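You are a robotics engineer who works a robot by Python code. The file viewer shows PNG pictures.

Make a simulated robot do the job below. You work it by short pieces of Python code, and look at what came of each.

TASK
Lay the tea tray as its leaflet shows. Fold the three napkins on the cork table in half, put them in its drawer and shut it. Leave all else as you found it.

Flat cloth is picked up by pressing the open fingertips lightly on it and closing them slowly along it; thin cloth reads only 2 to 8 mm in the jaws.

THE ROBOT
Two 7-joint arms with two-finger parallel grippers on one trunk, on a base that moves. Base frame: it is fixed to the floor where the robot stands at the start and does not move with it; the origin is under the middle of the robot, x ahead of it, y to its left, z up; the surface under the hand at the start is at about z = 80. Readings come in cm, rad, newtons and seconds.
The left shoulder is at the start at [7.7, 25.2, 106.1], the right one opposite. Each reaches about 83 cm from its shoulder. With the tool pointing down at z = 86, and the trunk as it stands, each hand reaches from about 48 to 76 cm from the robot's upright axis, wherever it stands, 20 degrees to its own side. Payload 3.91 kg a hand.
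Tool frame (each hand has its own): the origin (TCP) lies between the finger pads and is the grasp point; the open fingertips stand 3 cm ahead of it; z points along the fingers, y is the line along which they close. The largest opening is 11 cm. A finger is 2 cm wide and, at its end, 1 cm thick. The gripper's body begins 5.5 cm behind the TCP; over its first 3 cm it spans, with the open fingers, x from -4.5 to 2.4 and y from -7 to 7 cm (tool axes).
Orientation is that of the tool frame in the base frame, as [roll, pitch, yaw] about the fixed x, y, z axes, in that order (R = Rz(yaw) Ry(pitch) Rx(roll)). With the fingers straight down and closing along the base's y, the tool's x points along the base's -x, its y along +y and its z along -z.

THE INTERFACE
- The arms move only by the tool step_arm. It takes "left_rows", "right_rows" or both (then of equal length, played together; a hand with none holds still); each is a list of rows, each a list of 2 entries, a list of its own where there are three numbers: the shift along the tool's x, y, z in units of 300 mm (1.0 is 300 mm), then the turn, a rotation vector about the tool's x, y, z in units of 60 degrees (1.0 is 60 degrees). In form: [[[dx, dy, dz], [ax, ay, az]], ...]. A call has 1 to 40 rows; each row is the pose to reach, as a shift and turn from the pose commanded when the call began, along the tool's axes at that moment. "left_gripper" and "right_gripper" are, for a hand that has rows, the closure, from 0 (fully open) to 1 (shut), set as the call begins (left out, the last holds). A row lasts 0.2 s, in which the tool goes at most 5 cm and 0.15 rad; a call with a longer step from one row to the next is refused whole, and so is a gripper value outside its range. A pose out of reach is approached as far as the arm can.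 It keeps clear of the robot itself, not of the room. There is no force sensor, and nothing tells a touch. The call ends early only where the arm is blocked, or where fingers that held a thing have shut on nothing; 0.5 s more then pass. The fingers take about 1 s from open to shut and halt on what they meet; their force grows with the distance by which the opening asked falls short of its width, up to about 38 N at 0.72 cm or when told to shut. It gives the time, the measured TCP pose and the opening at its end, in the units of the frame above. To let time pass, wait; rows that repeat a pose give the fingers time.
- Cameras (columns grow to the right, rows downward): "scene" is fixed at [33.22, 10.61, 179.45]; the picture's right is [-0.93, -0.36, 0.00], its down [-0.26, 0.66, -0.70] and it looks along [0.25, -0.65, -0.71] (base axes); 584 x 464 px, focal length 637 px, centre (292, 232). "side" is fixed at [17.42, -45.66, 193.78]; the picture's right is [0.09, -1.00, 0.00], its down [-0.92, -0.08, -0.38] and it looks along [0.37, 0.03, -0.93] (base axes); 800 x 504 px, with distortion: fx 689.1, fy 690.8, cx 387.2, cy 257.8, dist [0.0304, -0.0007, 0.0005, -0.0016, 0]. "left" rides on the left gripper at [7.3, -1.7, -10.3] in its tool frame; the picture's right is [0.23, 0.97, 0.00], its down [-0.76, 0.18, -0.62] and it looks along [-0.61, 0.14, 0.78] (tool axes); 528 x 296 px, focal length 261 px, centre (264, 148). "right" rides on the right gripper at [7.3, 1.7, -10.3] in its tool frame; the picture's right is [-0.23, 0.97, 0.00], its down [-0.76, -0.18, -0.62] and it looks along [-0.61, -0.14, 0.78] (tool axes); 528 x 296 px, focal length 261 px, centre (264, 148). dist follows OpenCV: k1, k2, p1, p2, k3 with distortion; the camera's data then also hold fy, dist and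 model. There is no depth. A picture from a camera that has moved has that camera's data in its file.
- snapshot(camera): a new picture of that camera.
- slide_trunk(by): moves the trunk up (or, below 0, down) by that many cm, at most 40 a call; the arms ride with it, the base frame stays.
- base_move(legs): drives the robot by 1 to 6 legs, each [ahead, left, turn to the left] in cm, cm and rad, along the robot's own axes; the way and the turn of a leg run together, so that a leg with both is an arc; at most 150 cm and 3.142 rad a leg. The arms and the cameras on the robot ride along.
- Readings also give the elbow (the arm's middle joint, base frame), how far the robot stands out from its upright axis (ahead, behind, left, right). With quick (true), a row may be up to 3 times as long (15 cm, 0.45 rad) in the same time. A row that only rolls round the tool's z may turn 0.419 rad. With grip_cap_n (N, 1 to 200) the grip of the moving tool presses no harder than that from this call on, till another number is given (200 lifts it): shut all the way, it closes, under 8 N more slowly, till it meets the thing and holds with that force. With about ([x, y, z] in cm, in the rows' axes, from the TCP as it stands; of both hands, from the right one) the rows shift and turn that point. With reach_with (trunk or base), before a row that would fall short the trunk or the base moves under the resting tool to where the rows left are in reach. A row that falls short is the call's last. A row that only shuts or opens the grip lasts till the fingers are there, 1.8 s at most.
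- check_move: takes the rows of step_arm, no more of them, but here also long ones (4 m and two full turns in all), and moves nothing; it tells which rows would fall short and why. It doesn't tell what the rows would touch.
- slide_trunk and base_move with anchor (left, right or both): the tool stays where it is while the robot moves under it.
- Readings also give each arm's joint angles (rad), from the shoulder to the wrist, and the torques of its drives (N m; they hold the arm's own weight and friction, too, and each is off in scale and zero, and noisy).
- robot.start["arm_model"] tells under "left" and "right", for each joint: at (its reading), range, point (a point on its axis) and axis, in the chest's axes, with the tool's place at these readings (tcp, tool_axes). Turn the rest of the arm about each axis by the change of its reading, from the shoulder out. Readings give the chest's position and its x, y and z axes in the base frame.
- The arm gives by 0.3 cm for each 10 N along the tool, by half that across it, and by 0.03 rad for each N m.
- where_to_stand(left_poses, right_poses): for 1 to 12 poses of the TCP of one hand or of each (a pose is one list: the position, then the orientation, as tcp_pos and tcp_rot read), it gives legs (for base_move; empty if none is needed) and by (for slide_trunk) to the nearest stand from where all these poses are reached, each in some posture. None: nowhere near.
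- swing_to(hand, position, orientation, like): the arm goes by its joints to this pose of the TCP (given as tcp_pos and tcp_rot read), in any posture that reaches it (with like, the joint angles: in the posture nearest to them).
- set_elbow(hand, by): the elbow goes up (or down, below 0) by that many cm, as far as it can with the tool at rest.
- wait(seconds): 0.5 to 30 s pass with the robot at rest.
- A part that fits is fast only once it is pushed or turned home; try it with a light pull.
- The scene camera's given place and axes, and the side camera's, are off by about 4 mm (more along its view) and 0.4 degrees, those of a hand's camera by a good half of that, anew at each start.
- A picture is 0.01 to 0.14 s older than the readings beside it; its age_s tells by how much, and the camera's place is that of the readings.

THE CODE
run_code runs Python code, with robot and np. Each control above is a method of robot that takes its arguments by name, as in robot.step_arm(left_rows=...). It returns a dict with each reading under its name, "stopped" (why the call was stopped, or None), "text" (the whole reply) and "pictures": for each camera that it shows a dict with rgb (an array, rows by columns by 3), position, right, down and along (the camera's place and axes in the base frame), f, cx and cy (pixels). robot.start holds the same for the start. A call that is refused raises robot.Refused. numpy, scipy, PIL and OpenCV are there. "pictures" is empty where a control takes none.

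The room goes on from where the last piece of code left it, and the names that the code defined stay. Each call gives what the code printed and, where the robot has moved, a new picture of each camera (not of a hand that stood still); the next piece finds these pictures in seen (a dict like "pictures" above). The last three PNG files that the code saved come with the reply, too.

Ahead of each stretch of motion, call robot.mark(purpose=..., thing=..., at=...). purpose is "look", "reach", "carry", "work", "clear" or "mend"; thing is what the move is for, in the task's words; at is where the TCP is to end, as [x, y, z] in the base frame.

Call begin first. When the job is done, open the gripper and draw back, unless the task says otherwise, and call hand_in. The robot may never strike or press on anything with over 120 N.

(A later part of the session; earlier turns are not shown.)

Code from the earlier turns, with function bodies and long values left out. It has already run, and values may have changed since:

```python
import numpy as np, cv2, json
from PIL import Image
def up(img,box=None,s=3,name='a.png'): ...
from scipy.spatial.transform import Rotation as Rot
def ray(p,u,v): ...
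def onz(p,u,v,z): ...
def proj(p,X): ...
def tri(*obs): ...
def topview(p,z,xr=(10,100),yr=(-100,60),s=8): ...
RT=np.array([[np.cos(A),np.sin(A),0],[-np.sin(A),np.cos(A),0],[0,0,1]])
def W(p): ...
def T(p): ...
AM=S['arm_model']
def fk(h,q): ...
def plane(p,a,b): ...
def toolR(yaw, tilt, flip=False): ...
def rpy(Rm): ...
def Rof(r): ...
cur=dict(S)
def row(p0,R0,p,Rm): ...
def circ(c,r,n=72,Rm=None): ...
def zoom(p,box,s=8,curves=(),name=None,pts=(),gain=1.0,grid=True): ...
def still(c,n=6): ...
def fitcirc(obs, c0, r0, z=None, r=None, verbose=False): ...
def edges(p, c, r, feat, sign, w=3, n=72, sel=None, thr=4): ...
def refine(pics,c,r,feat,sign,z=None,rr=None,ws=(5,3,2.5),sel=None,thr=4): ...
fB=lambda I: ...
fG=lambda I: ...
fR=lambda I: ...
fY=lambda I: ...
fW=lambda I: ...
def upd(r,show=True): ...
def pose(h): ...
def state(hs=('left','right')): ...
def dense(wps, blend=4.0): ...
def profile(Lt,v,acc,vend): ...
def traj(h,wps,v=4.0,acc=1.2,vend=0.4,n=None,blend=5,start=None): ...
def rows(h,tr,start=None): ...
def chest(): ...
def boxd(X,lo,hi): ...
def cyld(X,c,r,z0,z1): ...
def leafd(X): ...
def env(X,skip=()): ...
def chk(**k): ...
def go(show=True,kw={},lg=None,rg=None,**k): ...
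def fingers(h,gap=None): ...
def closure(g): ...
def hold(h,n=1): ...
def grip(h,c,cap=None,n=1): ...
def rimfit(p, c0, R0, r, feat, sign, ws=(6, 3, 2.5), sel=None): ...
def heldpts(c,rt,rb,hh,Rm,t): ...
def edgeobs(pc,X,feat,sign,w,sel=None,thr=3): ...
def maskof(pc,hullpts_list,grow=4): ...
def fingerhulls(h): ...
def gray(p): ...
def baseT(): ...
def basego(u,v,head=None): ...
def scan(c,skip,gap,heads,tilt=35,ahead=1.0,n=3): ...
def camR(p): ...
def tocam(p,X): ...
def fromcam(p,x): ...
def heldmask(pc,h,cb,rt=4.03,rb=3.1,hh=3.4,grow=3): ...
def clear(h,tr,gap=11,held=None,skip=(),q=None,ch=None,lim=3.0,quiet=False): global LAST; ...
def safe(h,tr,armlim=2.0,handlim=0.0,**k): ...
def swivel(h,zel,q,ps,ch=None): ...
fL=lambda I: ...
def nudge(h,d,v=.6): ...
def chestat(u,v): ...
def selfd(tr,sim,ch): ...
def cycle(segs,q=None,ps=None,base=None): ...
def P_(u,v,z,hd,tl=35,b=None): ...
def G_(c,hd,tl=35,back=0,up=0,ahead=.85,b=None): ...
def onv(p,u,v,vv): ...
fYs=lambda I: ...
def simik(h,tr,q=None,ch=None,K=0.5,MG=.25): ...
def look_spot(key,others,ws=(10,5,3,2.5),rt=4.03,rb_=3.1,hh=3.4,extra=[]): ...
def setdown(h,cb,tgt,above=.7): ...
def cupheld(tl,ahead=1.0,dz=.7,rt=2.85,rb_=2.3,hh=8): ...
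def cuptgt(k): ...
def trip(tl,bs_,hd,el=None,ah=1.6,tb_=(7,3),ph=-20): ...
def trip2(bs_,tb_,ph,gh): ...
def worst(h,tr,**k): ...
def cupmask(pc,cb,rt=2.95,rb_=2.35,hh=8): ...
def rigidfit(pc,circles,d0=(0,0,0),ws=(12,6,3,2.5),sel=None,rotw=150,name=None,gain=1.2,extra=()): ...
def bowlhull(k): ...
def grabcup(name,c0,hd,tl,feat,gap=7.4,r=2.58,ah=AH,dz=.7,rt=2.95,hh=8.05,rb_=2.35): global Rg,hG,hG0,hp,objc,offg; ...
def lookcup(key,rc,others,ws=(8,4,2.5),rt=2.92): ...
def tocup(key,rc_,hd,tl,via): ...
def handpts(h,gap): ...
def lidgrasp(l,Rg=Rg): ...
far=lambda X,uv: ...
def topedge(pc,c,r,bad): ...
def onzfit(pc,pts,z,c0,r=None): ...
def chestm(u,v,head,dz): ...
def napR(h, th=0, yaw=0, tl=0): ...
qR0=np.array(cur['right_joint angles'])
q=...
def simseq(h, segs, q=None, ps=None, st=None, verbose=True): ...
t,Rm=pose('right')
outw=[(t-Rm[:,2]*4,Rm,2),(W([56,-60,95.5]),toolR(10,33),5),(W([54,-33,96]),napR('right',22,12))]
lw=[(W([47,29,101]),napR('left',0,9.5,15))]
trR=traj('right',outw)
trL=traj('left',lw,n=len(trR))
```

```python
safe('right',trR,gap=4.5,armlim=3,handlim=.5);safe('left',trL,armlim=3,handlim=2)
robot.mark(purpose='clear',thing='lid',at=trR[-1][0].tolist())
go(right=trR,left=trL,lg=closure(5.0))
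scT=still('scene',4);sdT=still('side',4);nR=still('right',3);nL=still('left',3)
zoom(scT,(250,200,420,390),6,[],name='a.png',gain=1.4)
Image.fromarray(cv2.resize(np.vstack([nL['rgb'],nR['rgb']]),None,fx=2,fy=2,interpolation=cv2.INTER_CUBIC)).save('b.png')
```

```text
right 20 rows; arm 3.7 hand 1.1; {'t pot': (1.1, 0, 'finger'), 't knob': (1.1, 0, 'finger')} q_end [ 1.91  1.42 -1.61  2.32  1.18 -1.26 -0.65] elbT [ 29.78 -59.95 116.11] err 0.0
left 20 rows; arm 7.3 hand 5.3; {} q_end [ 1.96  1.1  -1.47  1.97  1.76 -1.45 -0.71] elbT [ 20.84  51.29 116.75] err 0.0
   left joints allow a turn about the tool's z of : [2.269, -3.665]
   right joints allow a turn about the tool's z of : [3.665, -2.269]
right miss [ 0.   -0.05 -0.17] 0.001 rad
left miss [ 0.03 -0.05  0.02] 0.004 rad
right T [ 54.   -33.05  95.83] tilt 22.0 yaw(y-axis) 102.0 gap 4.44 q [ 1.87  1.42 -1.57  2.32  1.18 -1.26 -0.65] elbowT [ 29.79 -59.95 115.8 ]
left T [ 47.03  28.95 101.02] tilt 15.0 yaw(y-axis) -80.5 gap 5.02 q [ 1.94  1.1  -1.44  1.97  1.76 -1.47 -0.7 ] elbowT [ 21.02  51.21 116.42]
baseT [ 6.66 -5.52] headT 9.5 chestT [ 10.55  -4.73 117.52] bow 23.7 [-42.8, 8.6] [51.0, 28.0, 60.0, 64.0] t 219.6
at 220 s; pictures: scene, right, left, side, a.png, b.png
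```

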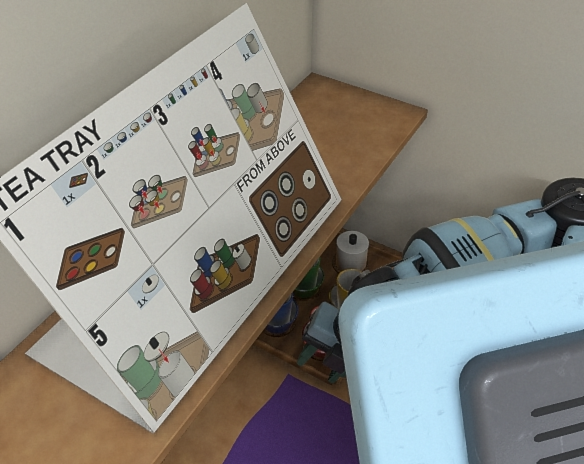

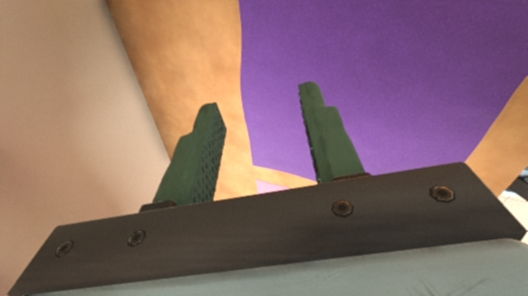

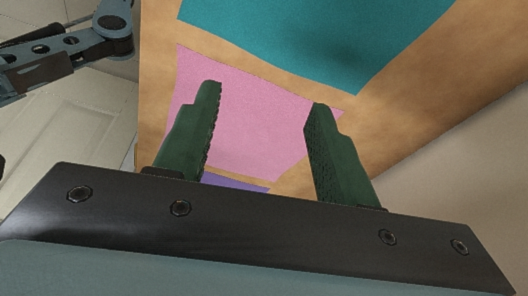

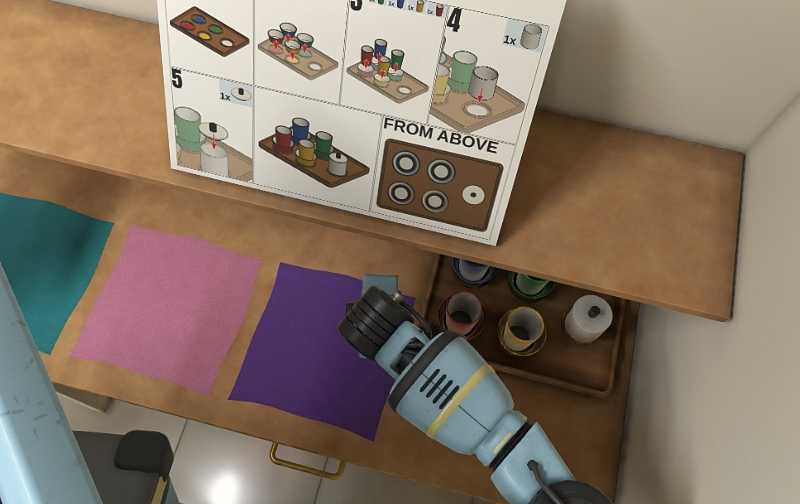

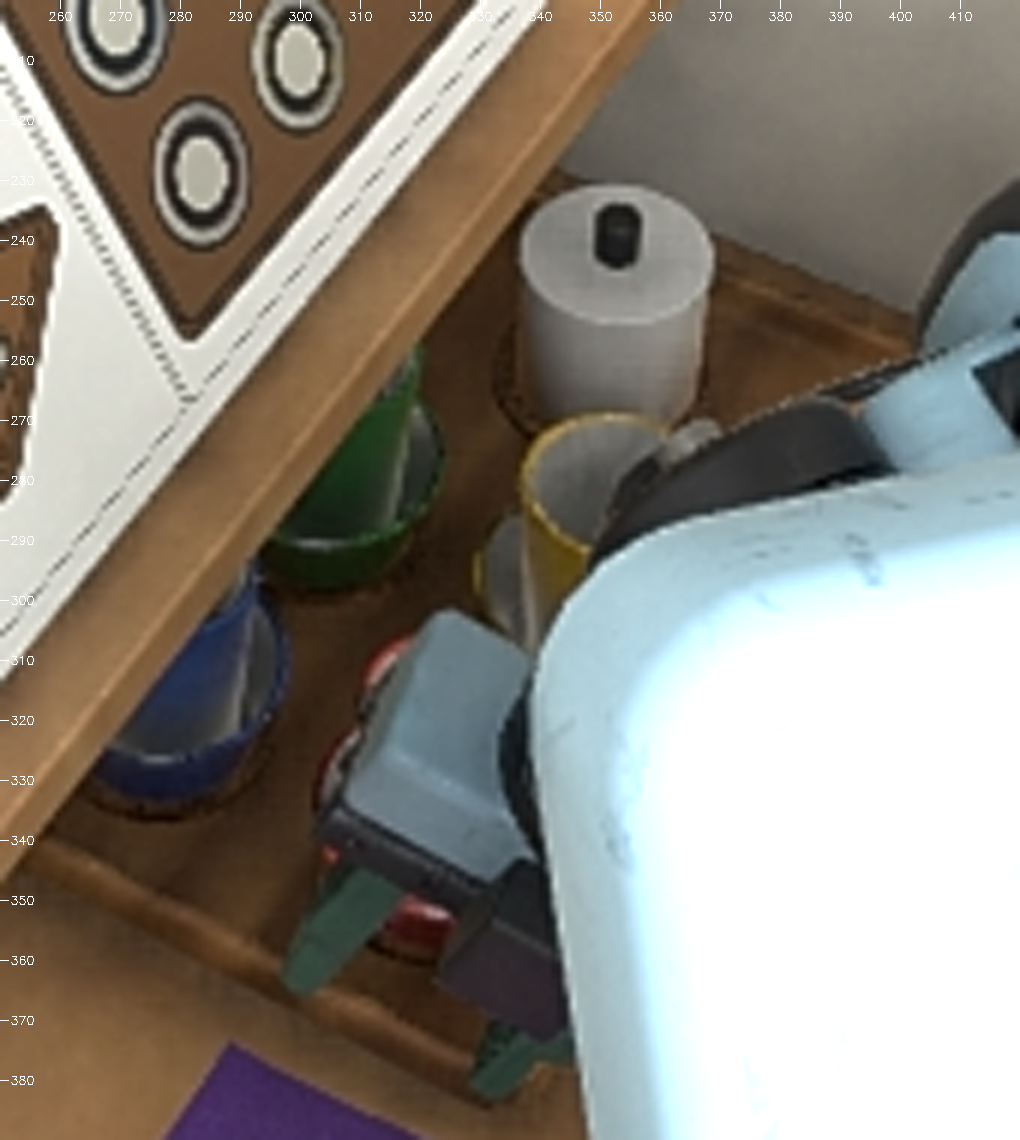

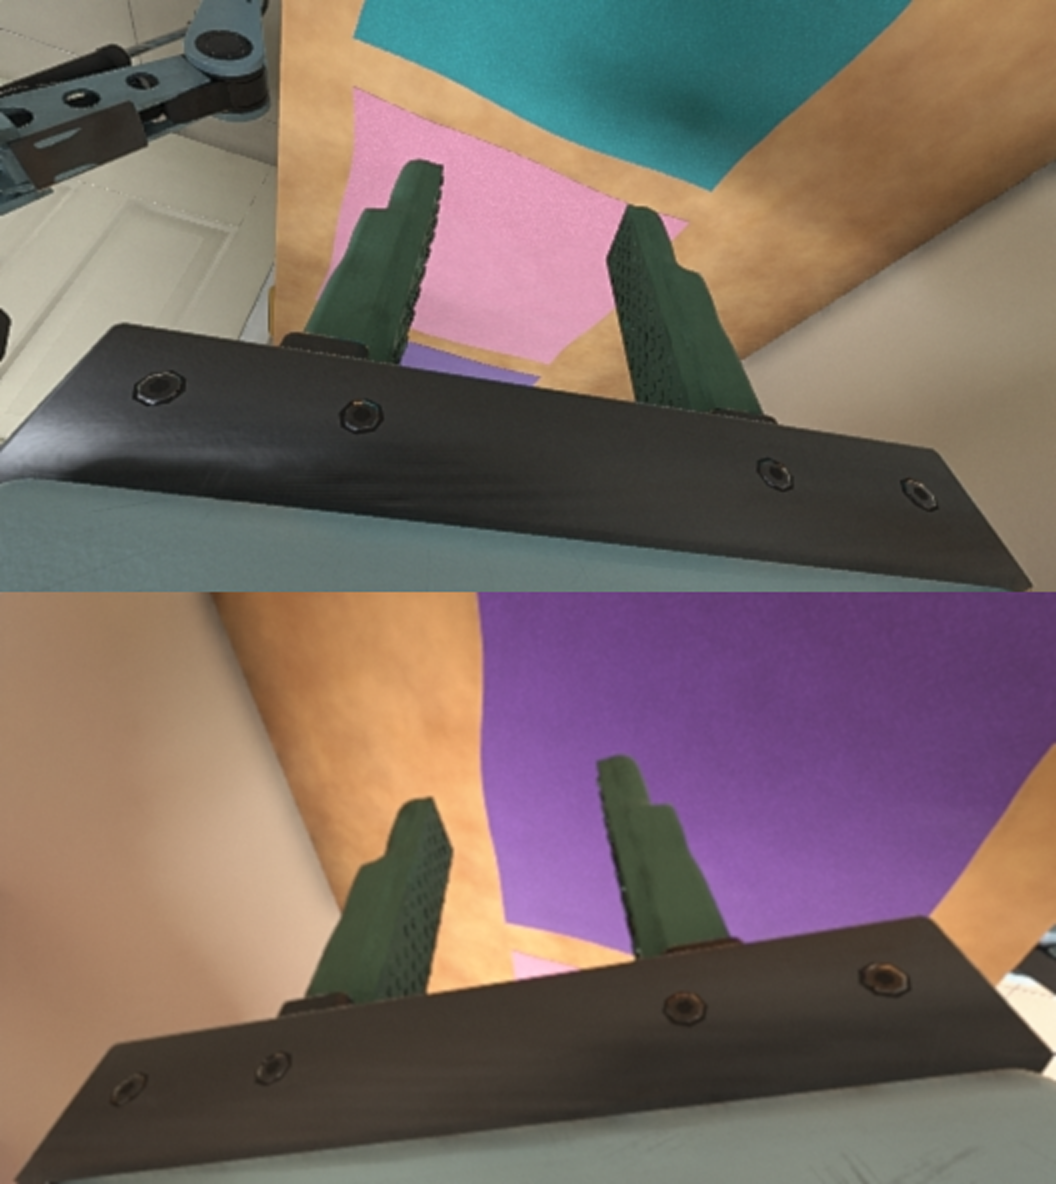

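```python
b=cur['robot x, y, heading'];Rb=Rot.from_euler('z',b[2]).as_matrix();ob=np.array([b[0],b[1],0])
for px in[(110,22),(133,25),(125,55),(70,72),(15,97),(0,106),(0,47),(4,165),(0,180)]:
    o,d=ray(nL,*px);o=Rb.T@(np.array(o)-ob);d=Rb.T@d
    print(px,[np.round(o+d*(y-o[1])/d[1],1) for y in(10,5,-5)])
zoom(nL,(0,0,200,200),5,[],name='a.png',gain=1.5)
# napkin corners from the hand cameras against the fixed camera
for nm,pc,px in[('teal near right',nL,(177,19)),('pink near left',nL,(177,43.5)),('teal far right',nL,(355.5,95.5)),('pink far left',nL,(344,110.5)),('pink far right',nL,(275,182.5)),('purple far left',nL,(270,188.5)),('purple far left',nR,(253,165)),('pink far right',nR,(256,180))]:
    print(nm,T(onz(pc,*px,79.8)))
for c in [(60.93,-22.65),(56.42,-47.05),(31.74,-42.34),(36.33,-17.82),(65.7,5.1),(61.02,-19.41),(36.47,-14.65),(41.26,9.93),(65.9,8.2),(41.1,13.15)]: print(T([*c,79.8]))
```

```text
(110, 22) [array([21.9, 10. , 69. ]), array([17.9,  5. , 61.7]), array([ 9.8, -5. , 46.9])]
(133, 25) [array([25.3, 10. , 68.4]), array([21.8,  5. , 60.9]), array([15. , -5. , 45.9])]
(125, 55) [array([26.8, 10. , 76.2]), array([23.7,  5. , 70.1]), array([17.4, -5. , 58. ])]
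(70, 72) [array([22. , 10. , 81.9]), array([18. ,  5. , 76.9]), array([ 9.9, -5. , 66.9])]
(15, 97) [array([18.8, 10. , 87.7]), array([14.1,  5. , 83.8]), array([ 4.8, -5. , 76. ])]
(0, 106) [array([18.2, 10. , 89.4]), array([13.4,  5. , 85.8]), array([ 3.9, -5. , 78.6])]
(0, 47) [array([12.6, 10. , 80. ]), array([ 6.8,  5. , 74.7]), array([-4.8, -5. , 64. ])]
(4, 165) [array([22.7, 10. , 96.4]), array([18.8,  5. , 94.1]), array([11. , -5. , 89.5])]
(0, 180) [array([23.3, 10. , 98. ]), array([19.5,  5. , 96. ]), array([11.9, -5. , 92. ])]
teal near right [38.61 19.83 79.8 ]
pink near left [39.01 16.65 79.8 ]
teal far right [63.94 19.08 79.8 ]
pink far left [64.28 15.9  79.8 ]
pink far right [64.12 -9.45 79.8 ]
purple far left [ 64.26 -12.62  79.8 ]
purple far left [ 62.85 -11.75  79.8 ]
pink far right [62.54 -8.28 79.8 ]
[ 63.81 -12.39  79.8 ]
[ 63.35 -37.2   79.8 ]
[ 38.23 -36.59  79.8 ]
[ 38.75 -11.65  79.8 ]
[63.98 15.76 79.8 ]
[63.37 -9.18 79.8 ]
[38.37 -8.5  79.8 ]
[39.08 16.54 79.8 ]
[63.68 18.85 79.8 ]
[38.4  19.69 79.8 ]
at 220 s; pictures: a.png
```

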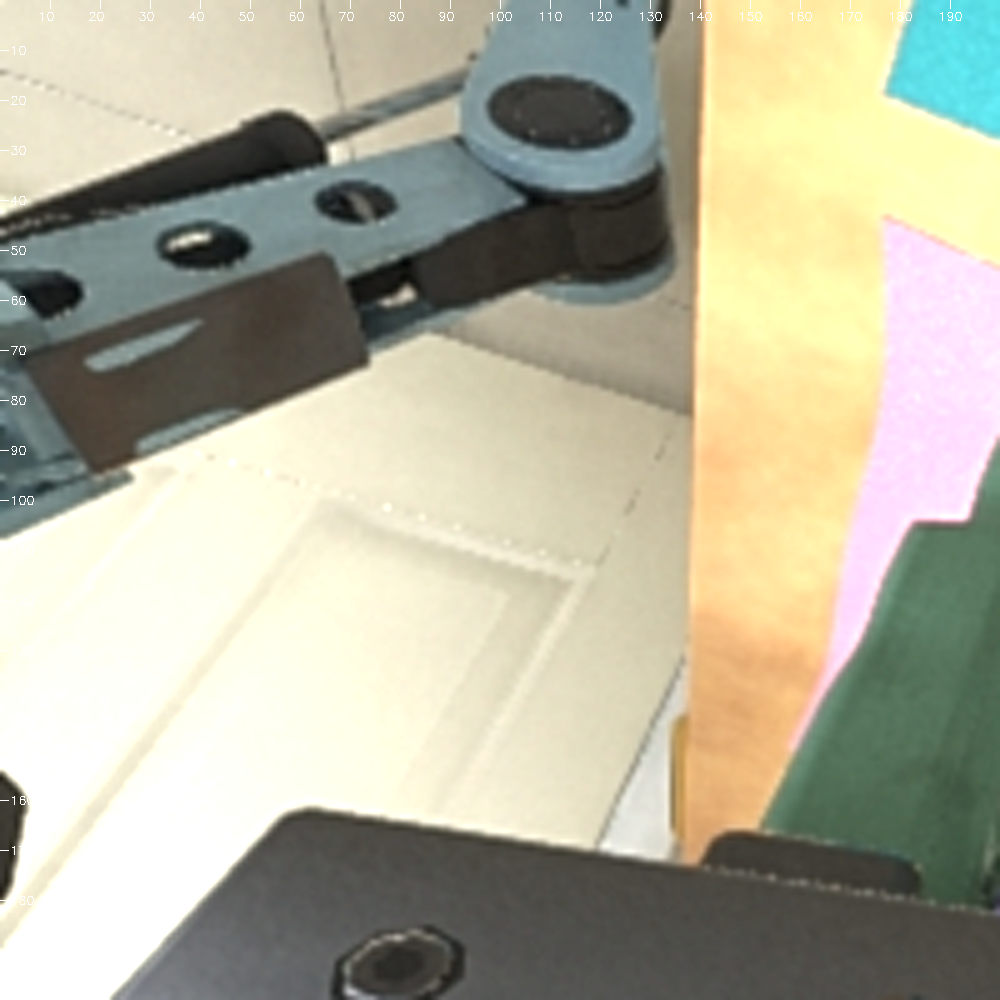

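```python
robot.mark(purpose='reach',thing='drawer',at=W([30.5,-26.2,73.5]).tolist())
t0=cur['time'];r=basego(-29,-4,0);print(r['stopped'],cur['time']-t0)
if r['stopped'] is None:
    r=upd(robot.slide_trunk(by=-10));state()
nR=still('right',3);nL=still('left',3)
Image.fromarray(cv2.resize(np.vstack([nL['rgb'],nR['rgb']]),None,fx=2,fy=2,interpolation=cv2.INTER_CUBIC)).save('b.png')
```

```text
left T [ 16.27  23.23 101.03] tilt 15.0 yaw(y-axis) -90.0 gap 5.02 q [ 1.94  1.1  -1.44  1.97  1.76 -1.47 -0.7 ] elbowT [ -5.67  49.55 116.4 ]
right T [ 12.79 -39.05  95.84] tilt 22.0 yaw(y-axis) 92.3 gap 4.44 q [ 1.87  1.42 -1.57  2.32  1.18 -1.26 -0.65] elbowT [-15.55 -61.57 115.8 ]
baseT [-29.2  -3.9] headT -0.2 chestT [-25.37  -3.92 117.51] bow 23.7 [-42.8, 8.6] [51.0, 28.0, 60.0, 64.0] t 222.3
None 2.700000000000017
left T [16.21 23.23 91.07] tilt 15.3 yaw(y-axis) -90.1 gap 5.02 q [ 1.57  1.02 -0.78  2.05  1.61 -1.75 -0.64] elbowT [-4.09 48.49 98.11]
right T [ 12.78 -39.03  85.92] tilt 22.1 yaw(y-axis) 92.2 gap 4.44 q [ 1.23  1.43 -0.74  2.39  1.15 -1.36 -0.68] elbowT [-15.62 -61.8  102.8 ]
baseT [-29.24  -3.9 ] headT -0.2 chestT [-23.15  -3.92 107.61] bow 32.0 [-32.8, 18.6] [51.0, 31.0, 60.0, 65.0] t 224.1
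at 224 s; pictures: scene, right, left, side, b.png
```

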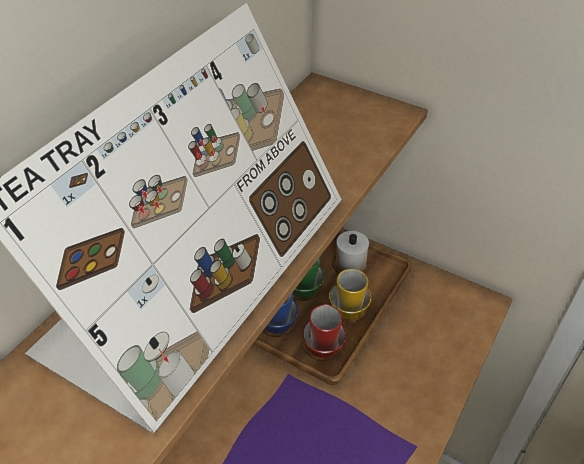

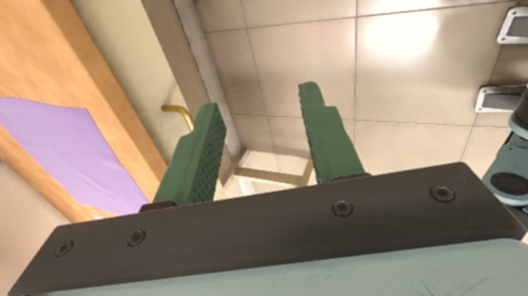

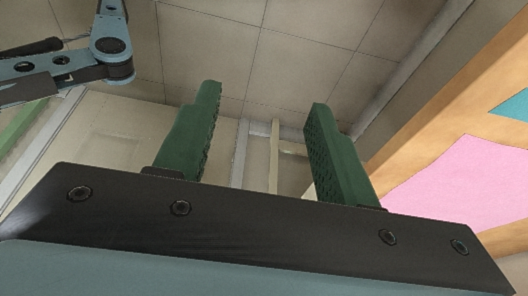

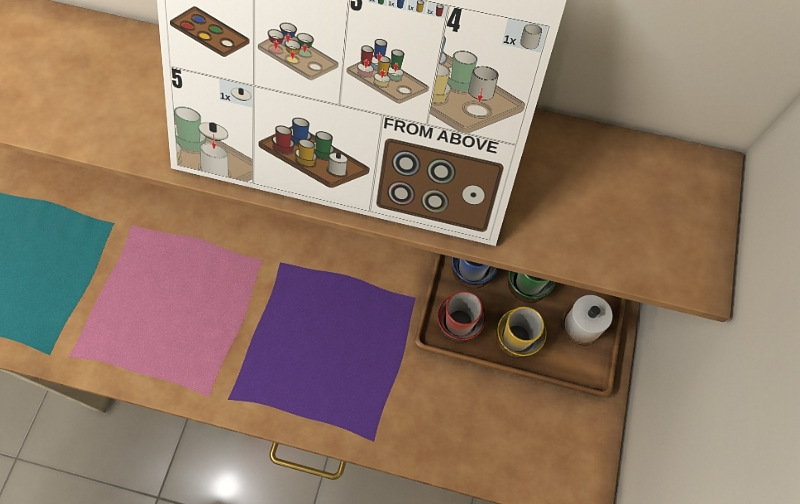

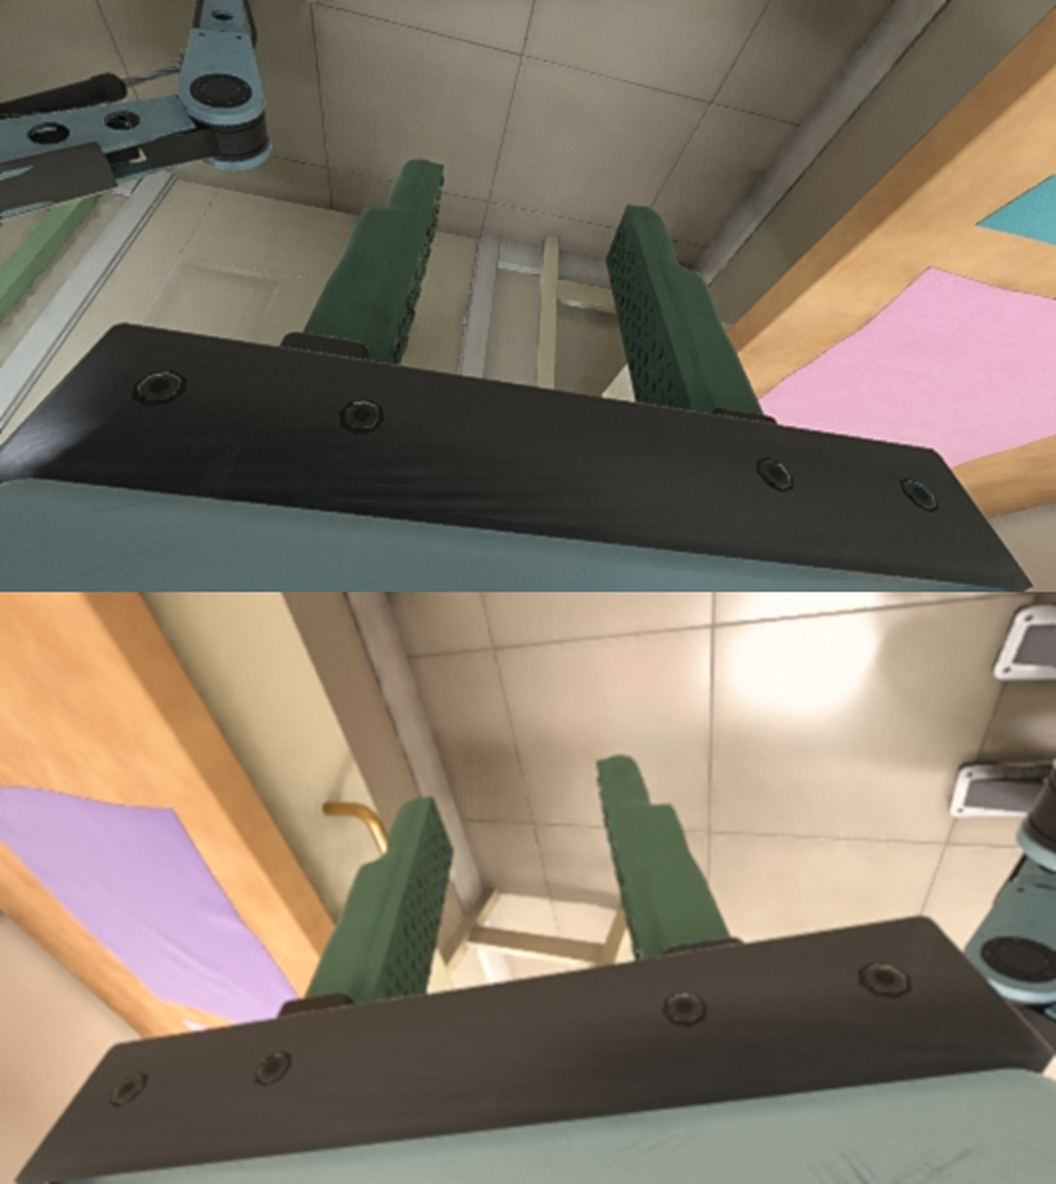

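```python
sdN=still('side',8);scN=still('scene',8)
zoom(nR,(60,0,260,200),6,[],name='a.png',gain=1.0)
zoom(nL,(230,0,528,230),4,[],name='b.png',gain=1.3)
def onu(pc,x,y,u):
    o,d=ray(pc,x,y);o=RT.T@np.array(o);d=RT.T@d;return np.round(o+d*(u-o[0])/d[0],2)
print('post foot',T(onz(nL,274,120,0)))
b=cur['robot x, y, heading'];Rb=Rot.from_euler('z',b[2]).as_matrix();ob=np.array([b[0],b[1],0])
for pc,px in[(nL,(110,45)),(nL,(133,47)),(nL,(135,75)),(nL,(57,94)),(nR,(509,183)),(nR,(483,180))]:
    o,d=ray(pc,*px);o=Rb.T@(np.array(o)-ob);d=Rb.T@d
    print(px,[np.round(o+d*(y-o[1])/d[1],1) for y in(7,5,3,-3,-5,-7)])
```

```text
post foot [ 37.3  -71.63   0.  ]
(110, 45) [array([21.9,  7. , 61.3]), array([20.5,  5. , 58.8]), array([19. ,  3. , 56.3]), array([14.7, -3. , 48.8]), array([13.3, -5. , 46.3]), array([11.8, -7. , 43.8])]
(133, 47) [array([25.3,  7. , 60.5]), array([24.1,  5. , 57.9]), array([22.8,  3. , 55.4]), array([19.2, -3. , 47.7]), array([17.9, -5. , 45.1]), array([16.7, -7. , 42.6])]
(135, 75) [array([27.9,  7. , 67. ]), array([26.8,  5. , 64.9]), array([25.8,  3. , 62.8]), array([22.6, -3. , 56.4]), array([21.5, -5. , 54.3]), array([20.5, -7. , 52.2])]
(57, 94) [array([20. ,  7. , 73.8]), array([18.5,  5. , 72.1]), array([16.9,  3. , 70.5]), array([12.2, -3. , 65.5]), array([10.6, -5. , 63.8]), array([ 9. , -7. , 62.1])]
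(509, 183) [array([11.1,  7. , 43.9]), array([12.1,  5. , 46. ]), array([13.1,  3. , 48. ]), array([16.3, -3. , 54.2]), array([17.3, -5. , 56.3]), array([18.4, -7. , 58.3])]
(483, 180) [array([15.5,  7. , 44. ]), array([16.3,  5. , 46. ]), array([17.2,  3. , 48.1]), array([19.8, -3. , 54.3]), array([20.6, -5. , 56.3]), array([21.5, -7. , 58.4])]
at 224 s; pictures: a.png, b.png
```

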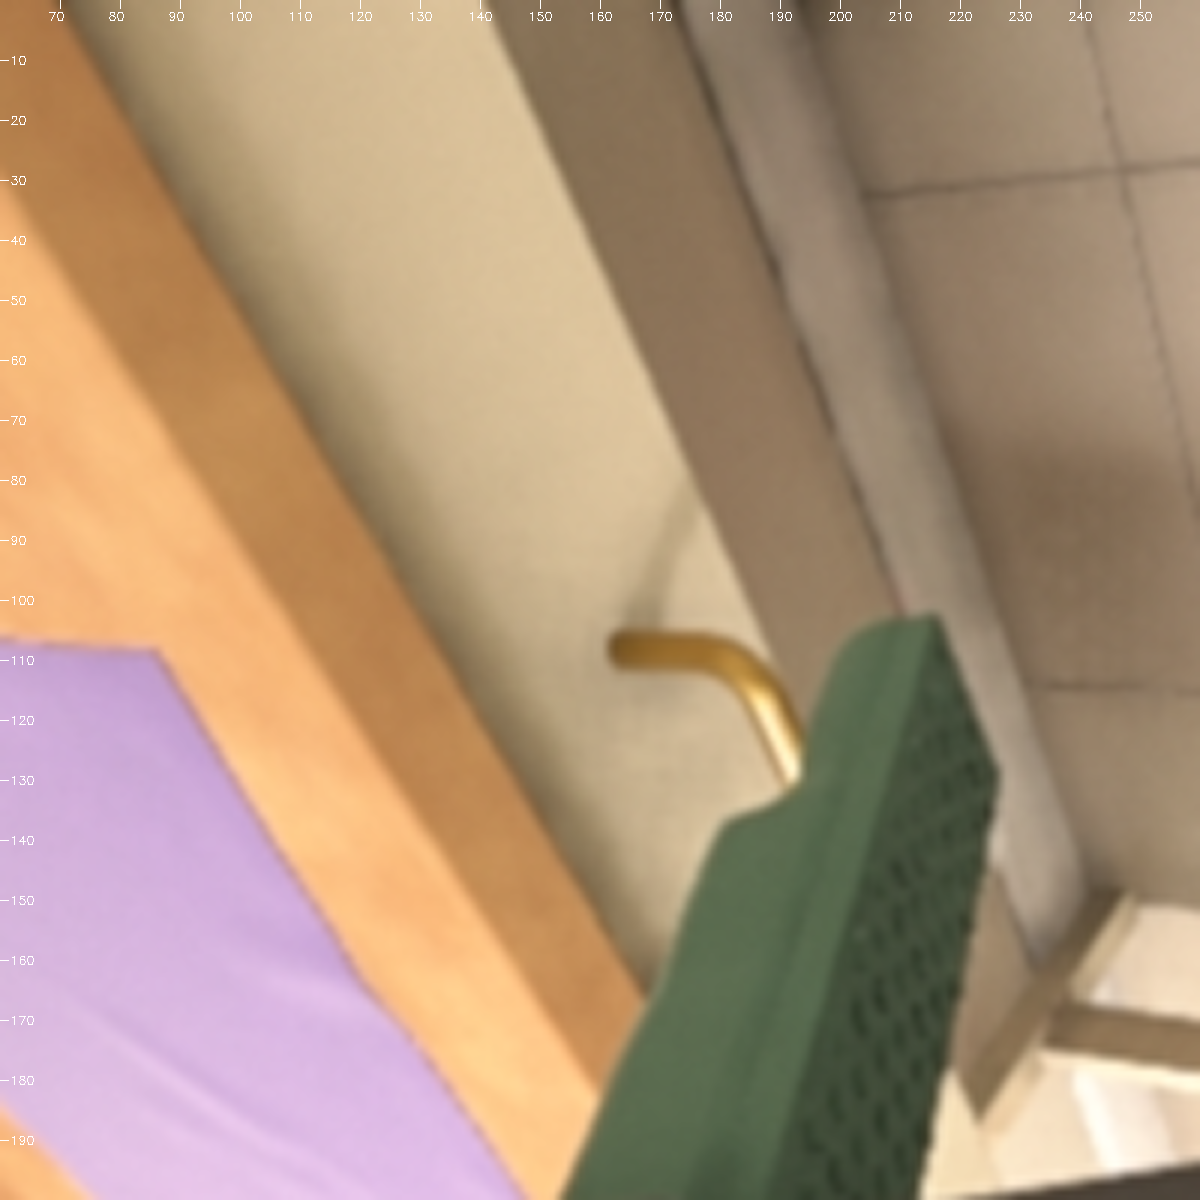

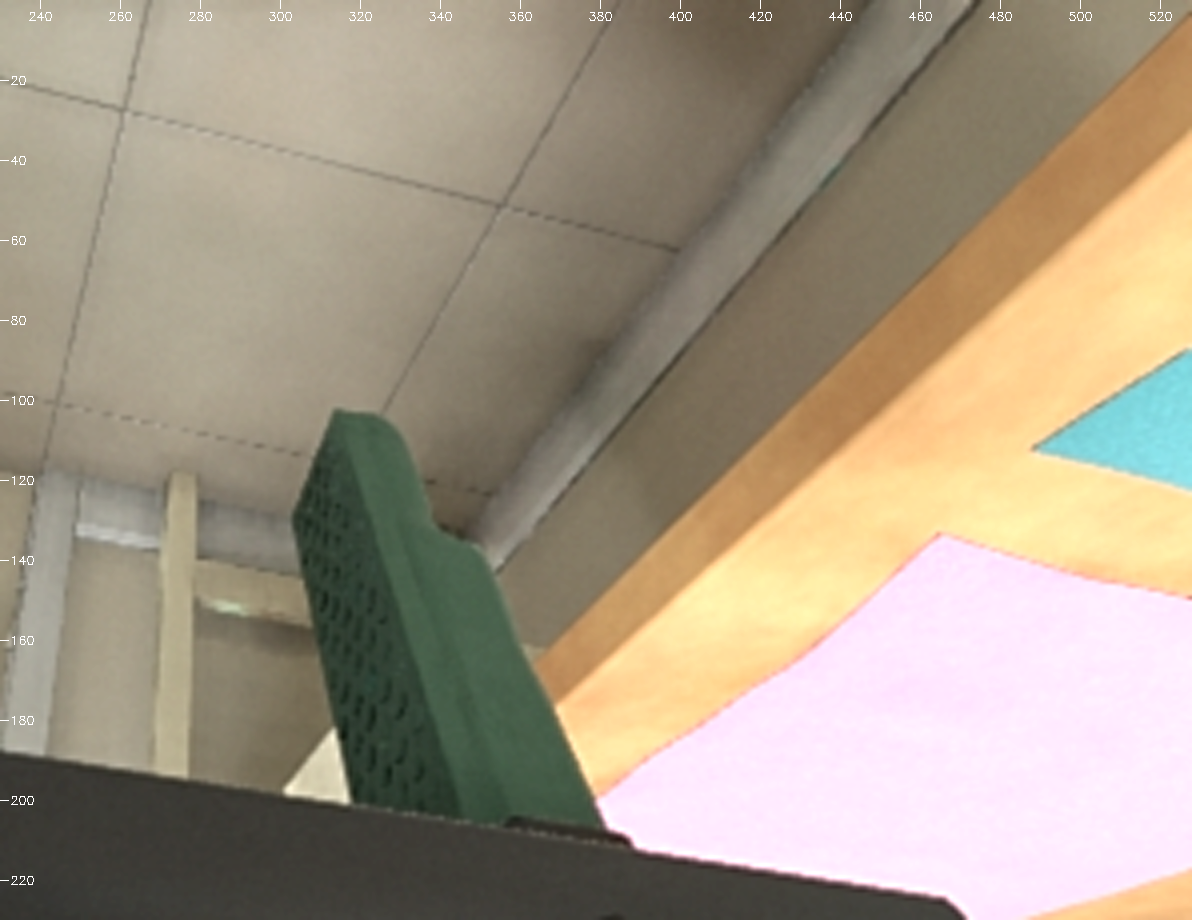

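```python
X,e=tri((nR,182,111.5),(sdN,339,475));print('corner',T(X),e)
for u in[31.9,32.2,32.5]: print('bar',u,onu(nR,188,118,u),onu(nR,192.5,128,u))
for u in[35,35.5,36,36.5]:
    print(u,'post foot',onu(nR,162.5,108.3,u),'front bottom',onu(nR,141.5,0,u),onu(nR,187.5,108,u),'L corner',onu(nL,301,198,u),onu(nL,314,181.5,u),onu(nL,362,161,u))
print('table edge top',onu(nR,60,30,34.3),onu(nR,159,184,34.3),'bottom',onu(nR,72,0,34.3),onu(nR,168,166,34.3))
for z in[72,69,67,65]: print(z,[T(onz(sdN,*p,z)) for p in [(272,456),(305,468),(340,473),(276,442),(343,460)]])
zoom(sdN,(255,430,360,490),10,[],name='a.png',gain=1.2)
```

```text
corner [ 31.94 -31.34  72.65] [0.65, 0.65]
bar 31.9 [ 31.9  -29.21  71.9 ] [ 31.9  -27.49  71.9 ]
bar 32.2 [ 32.2  -28.99  71.62] [ 32.2  -27.26  71.62]
bar 32.5 [ 32.5  -28.78  71.34] [ 32.5  -27.02  71.33]
35 post foot [ 35.   -31.02  72.52] front bottom [ 35.   -43.27  68.05] [ 35.   -28.34  68.23] L corner [ 35.   -23.98  69.46] [ 35.   -15.16  69.44] [35.    3.7  75.95]
35.5 post foot [ 35.5  -30.74  72.12] front bottom [ 35.5  -43.21  67.56] [ 35.5  -28.01  67.75] L corner [ 35.5  -25.38  68.74] [ 35.5  -16.34  68.72] [35.5   2.98 75.39]
36 post foot [ 36.   -30.46  71.71] front bottom [ 36.   -43.15  67.07] [ 36.   -27.68  67.26] L corner [ 36.   -26.77  68.01] [ 36.   -17.52  68.  ] [36.    2.26 74.82]
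36.5 post foot [ 36.5  -30.17  71.3 ] front bottom [ 36.5  -43.09  66.58] [ 36.5  -27.35  66.78] L corner [ 36.5  -28.17  67.29] [ 36.5  -18.71  67.27] [36.5   1.54 74.26]
table edge top [ 34.3  -43.47  79.24] [ 34.3  -23.35  79.42] bottom [ 34.3  -45.25  76.66] [ 34.3  -24.25  76.8 ]
72 [array([ 32.45, -19.95,  72.  ]), array([ 31.98, -25.96,  72.  ]), array([ 32.67, -31.92,  72.  ]), array([ 34.82, -19.89,  72.  ]), array([ 34.81, -31.83,  72.  ])]
69 [array([ 32.65, -19.4 ,  69.  ]), array([ 32.16, -25.56,  69.  ]), array([ 32.87, -31.66,  69.  ]), array([ 35.07, -19.34,  69.  ]), array([ 35.06, -31.57,  69.  ])]
67 [array([ 32.78, -19.04,  67.  ]), array([ 32.28, -25.29,  67.  ]), array([ 33.  , -31.49,  67.  ]), array([ 35.23, -18.97,  67.  ]), array([ 35.23, -31.4 ,  67.  ])]
65 [array([ 32.9 , -18.67,  65.  ]), array([ 32.4 , -25.03,  65.  ]), array([ 33.13, -31.32,  65.  ]), array([ 35.4 , -18.61,  65.  ]), array([ 35.4 , -31.23,  65.  ])]
at 224 s; pictures: a.png
```

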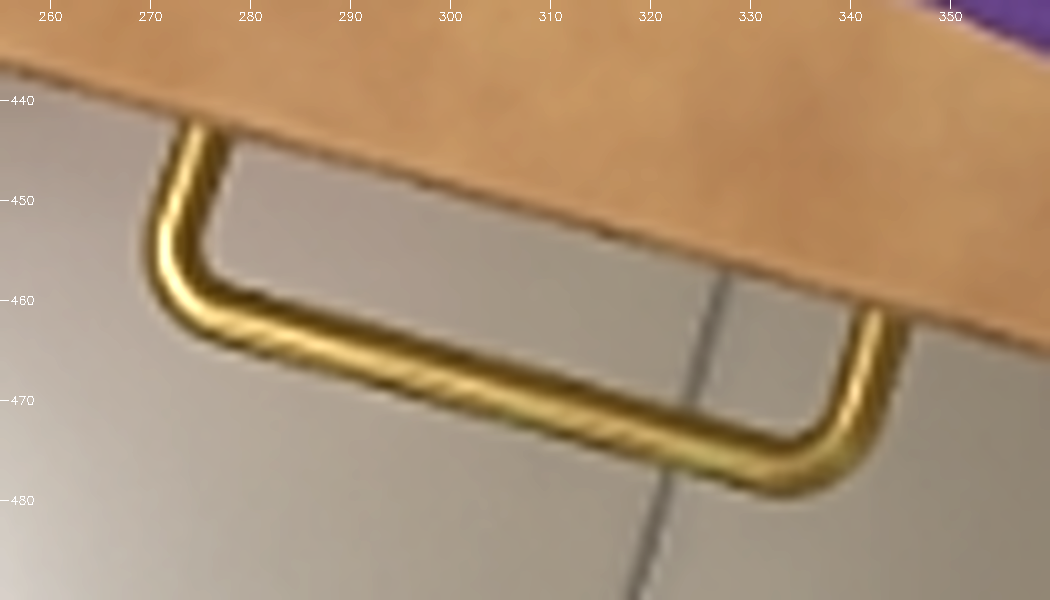

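```python
_env0=globals().get('_env0',env);DR=dict(out=0.0)
def env(X,skip=()):
    o=_env0(X,('table',)+tuple(skip));d=DR['out']
    o['table']=boxd(X,[34.2,-75.3,76.6],[82,47.5,79.8])
    o['dfront']=boxd(X,[35.6-d,-54.2,67.4],[37.4-d,2.9,76.5])
    if d>1:
        o['dfloor']=boxd(X,[36-d,-53,67.4],[75,2,DR.get('floor',68.8)])
        o['dsideL']=boxd(X,[36-d,DR.get('vl',.6),67.4],[75,2.9,76]);o['dsideR']=boxd(X,[36-d,-54.2,67.4],[75,DR.get('vr',-52),76])
    return {k:v for k,v in o.items() if k not in skip}
Rh=napR('right',76,26);H=W([32.0,-25.5,71.9])
tr=traj('right',[(H-Rh[:,2]*13+[0,0,1],Rh,4),(H-Rh[:,2]*7.5,Rh)]);safe('right',tr,gap=4.5,armlim=3,handlim=1.5)
go(right=tr)
hH=still('right',4)
bar=np.array([H+W([0,s,0]) for s in np.linspace(-5,5,21)])
zoom(hH,(100,0,420,200),4,[bar],name='a.png',gain=1.0)
```

```text
right 14 rows; arm 8.2 hand 5.1; {} q_end [ 0.78  0.95 -0.78  1.9  -0.55 -0.27 -0.14] elbT [-14.78 -54.88  86.34] err 0.0
   right joints allow a turn about the tool's z of : [5.585, -3.665]
right miss [-0.01  0.03 -0.15] 0.008 rad
right T [ 25.45 -28.66  73.56] tilt 75.6 yaw(y-axis) 116.8 gap 4.44 q [ 0.79  0.96 -0.8   1.9  -0.56 -0.28 -0.13] elbowT [-14.51 -55.    86.69]
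baseT [-29.24  -3.9 ] headT -0.2 chestT [-23.13  -3.92 107.6 ] bow 32.0 [-32.8, 18.6] [59.0, 31.0, 60.0, 59.0] t 227.5
at 227 s; pictures: scene, right, side, a.png
```

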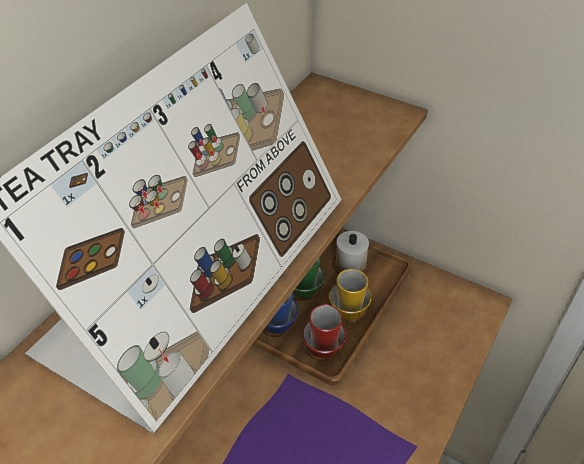

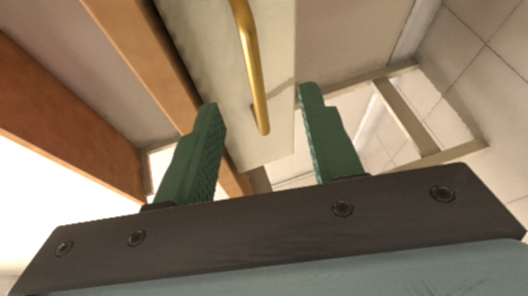

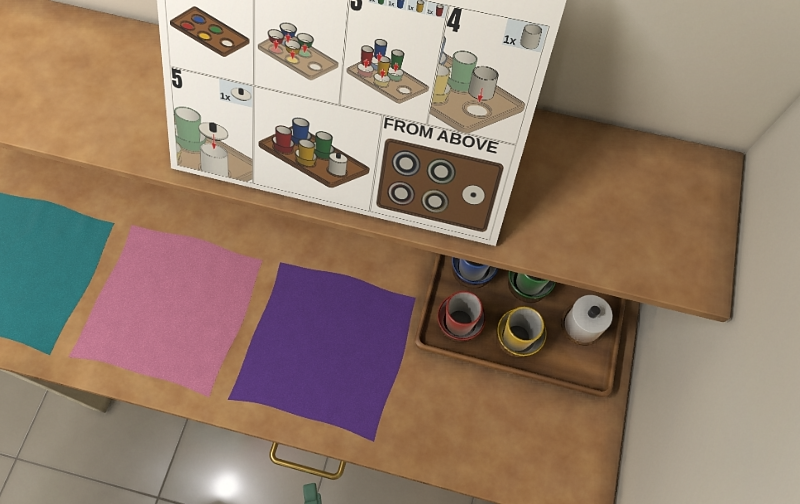

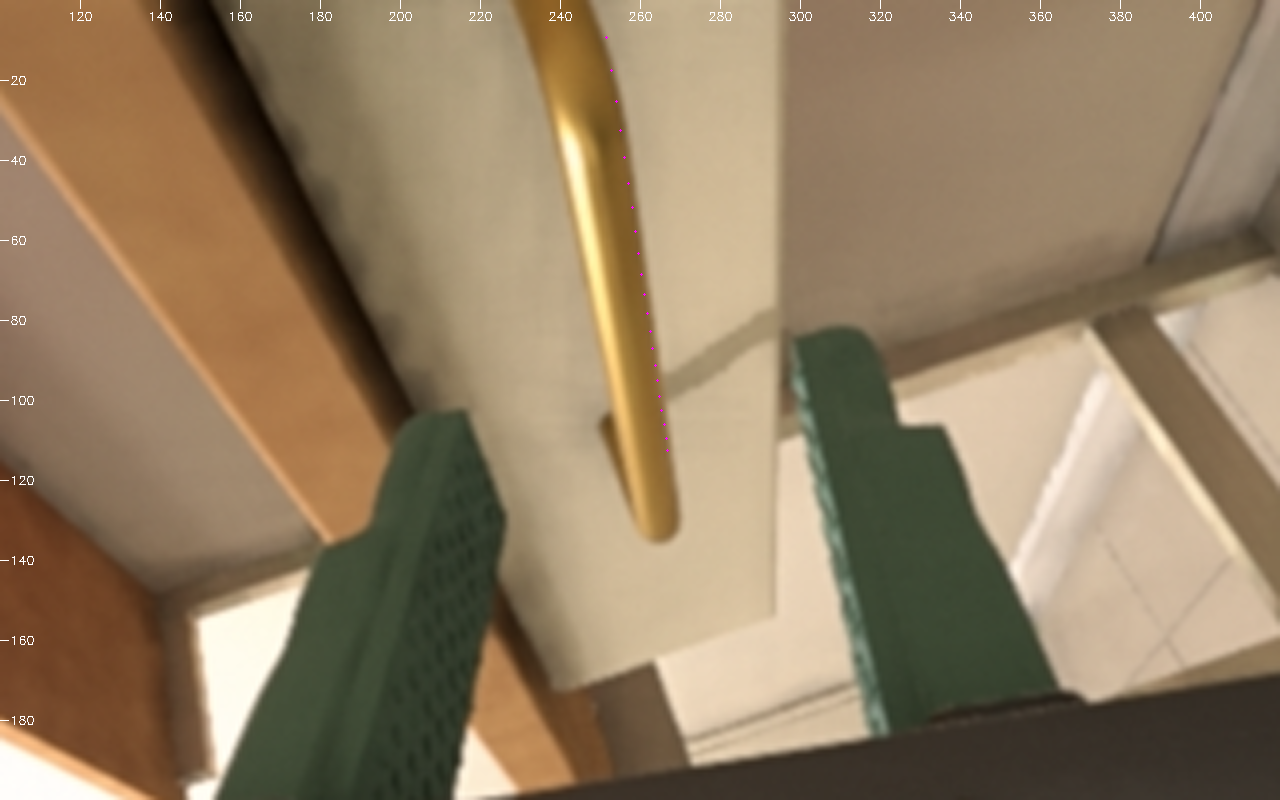

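```python
def F(x):
    out=[]
    for pc,px in[(nR,(188,118)),(nR,(192.5,128)),(hH,(251.5,60)),(hH,(261.5,110))]:
        p=onu(pc,*px,x[0]);out.append(p[2]-x[1])
    return out
for u in[31,31.5,32,32.5]: print(u,[onu(pc,*px,u) for pc,px in[(nR,(188,118)),(nR,(192.5,128)),(hH,(251.5,60)),(hH,(261.5,110)),(hH,(264,135))]])
for u in[35,35.5,36]: print(u,'front L corners',onu(hH,293.5,153,u),onu(hH,239,173,u),'bottom',onu(hH,295,0,u),'top',onu(hH,156,10,u),'post',onu(hH,252,106,u))
sd=still('side',4);t,Rm=pose('right')
zoom(sd,(265,435,360,504),10,[bar],pts=[t+Rm@[x,s*2.2+s*y,2.8] for x in(-1,1) for s in(-1,) for y in(0,1)],name='a.png',gain=1.2)
print(Rm[:,1])
```

```text
31 [array([ 31.  , -29.85,  72.75]), array([ 31.  , -28.2 ,  72.75]), array([ 31.  , -28.01,  72.58]), array([ 31.  , -22.63,  72.52]), array([ 31.  , -18.65,  72.7 ])]
31.5 [array([ 31.5 , -29.49,  72.28]), array([ 31.5 , -27.8 ,  72.28]), array([ 31.5 , -27.51,  72.5 ]), array([ 31.5 , -21.9 ,  72.43]), array([ 31.5 , -17.75,  72.62])]
32 [array([ 32.  , -29.13,  71.81]), array([ 32.  , -27.41,  71.8 ]), array([ 32.  , -27.01,  72.41]), array([ 32.  , -21.17,  72.34]), array([ 32.  , -16.85,  72.54])]
32.5 [array([ 32.5 , -28.78,  71.34]), array([ 32.5 , -27.02,  71.33]), array([ 32.5 , -26.51,  72.33]), array([ 32.5 , -20.44,  72.26]), array([ 32.5 , -15.95,  72.46])]
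35 front L corners [35.   -3.06 68.08] [35.   -2.64 76.99] bottom [ 35.   -28.04  68.19] top [ 35.   -30.11  77.02] post [ 35.   -18.    72.72]
35.5 front L corners [35.5  -1.89 67.87] [35.5  -1.46 77.07] bottom [ 35.5  -27.67  67.99] top [ 35.5 -29.8  77.1] post [ 35.5  -17.31  72.66]
36 front L corners [36.   -0.73 67.67] [36.   -0.28 77.15] bottom [ 36.   -27.29  67.79] top [ 36.   -29.5   77.18] post [ 36.   -16.62  72.6 ]
[-0.24 -0.07 -0.97]
at 227 s; pictures: a.png
```

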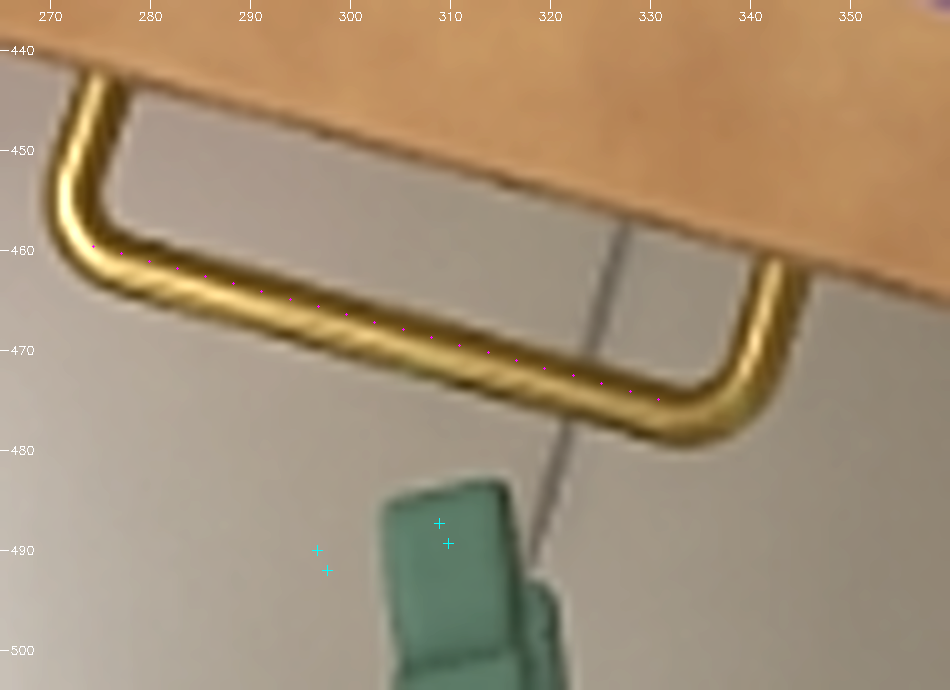

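```python
H=W([31.15,-24.8,72.5]);g=H-Rh@np.array([0,-.2,1.0])
tr=traj('right',[(g-Rh[:,2]*3.5,Rh),(g,Rh)],v=2.0);safe('right',tr,gap=4.5,armlim=3,handlim=.5)
go(right=tr,show=False);p0=pose('right')[0]
grip('right',1.0,cap=26);print('moved on closing',T(pose('right')[0]-p0),np.round(cur['right_joint torques'],1))
hH2=still('right',3);sd=still('side',3)
zoom(sd,(255,425,370,504),8,[],name='a.png',gain=1.2)
```

```text
right 5 rows; arm 9.1 hand 1.6; {'table': (1.6, 4, 'finger'), 'dfront': (1.7, 4, 'finger')} q_end [ 0.97  0.82 -0.92  1.74 -0.5  -0.28 -0.19] elbT [ -9.95 -51.7   84.75] err 0.0
   right joints allow a turn about the tool's z of : [5.585, -4.014]
right miss [ 0.   -0.04  0.06] 0.005 rad
gap 1.18 None
moved on closing [-0.02 -0.04 -0.1 ] [12.8  6.1  8.5  5.9 -0.8  0.2 -0.4]
at 230 s; pictures: scene, right, side, a.png
```

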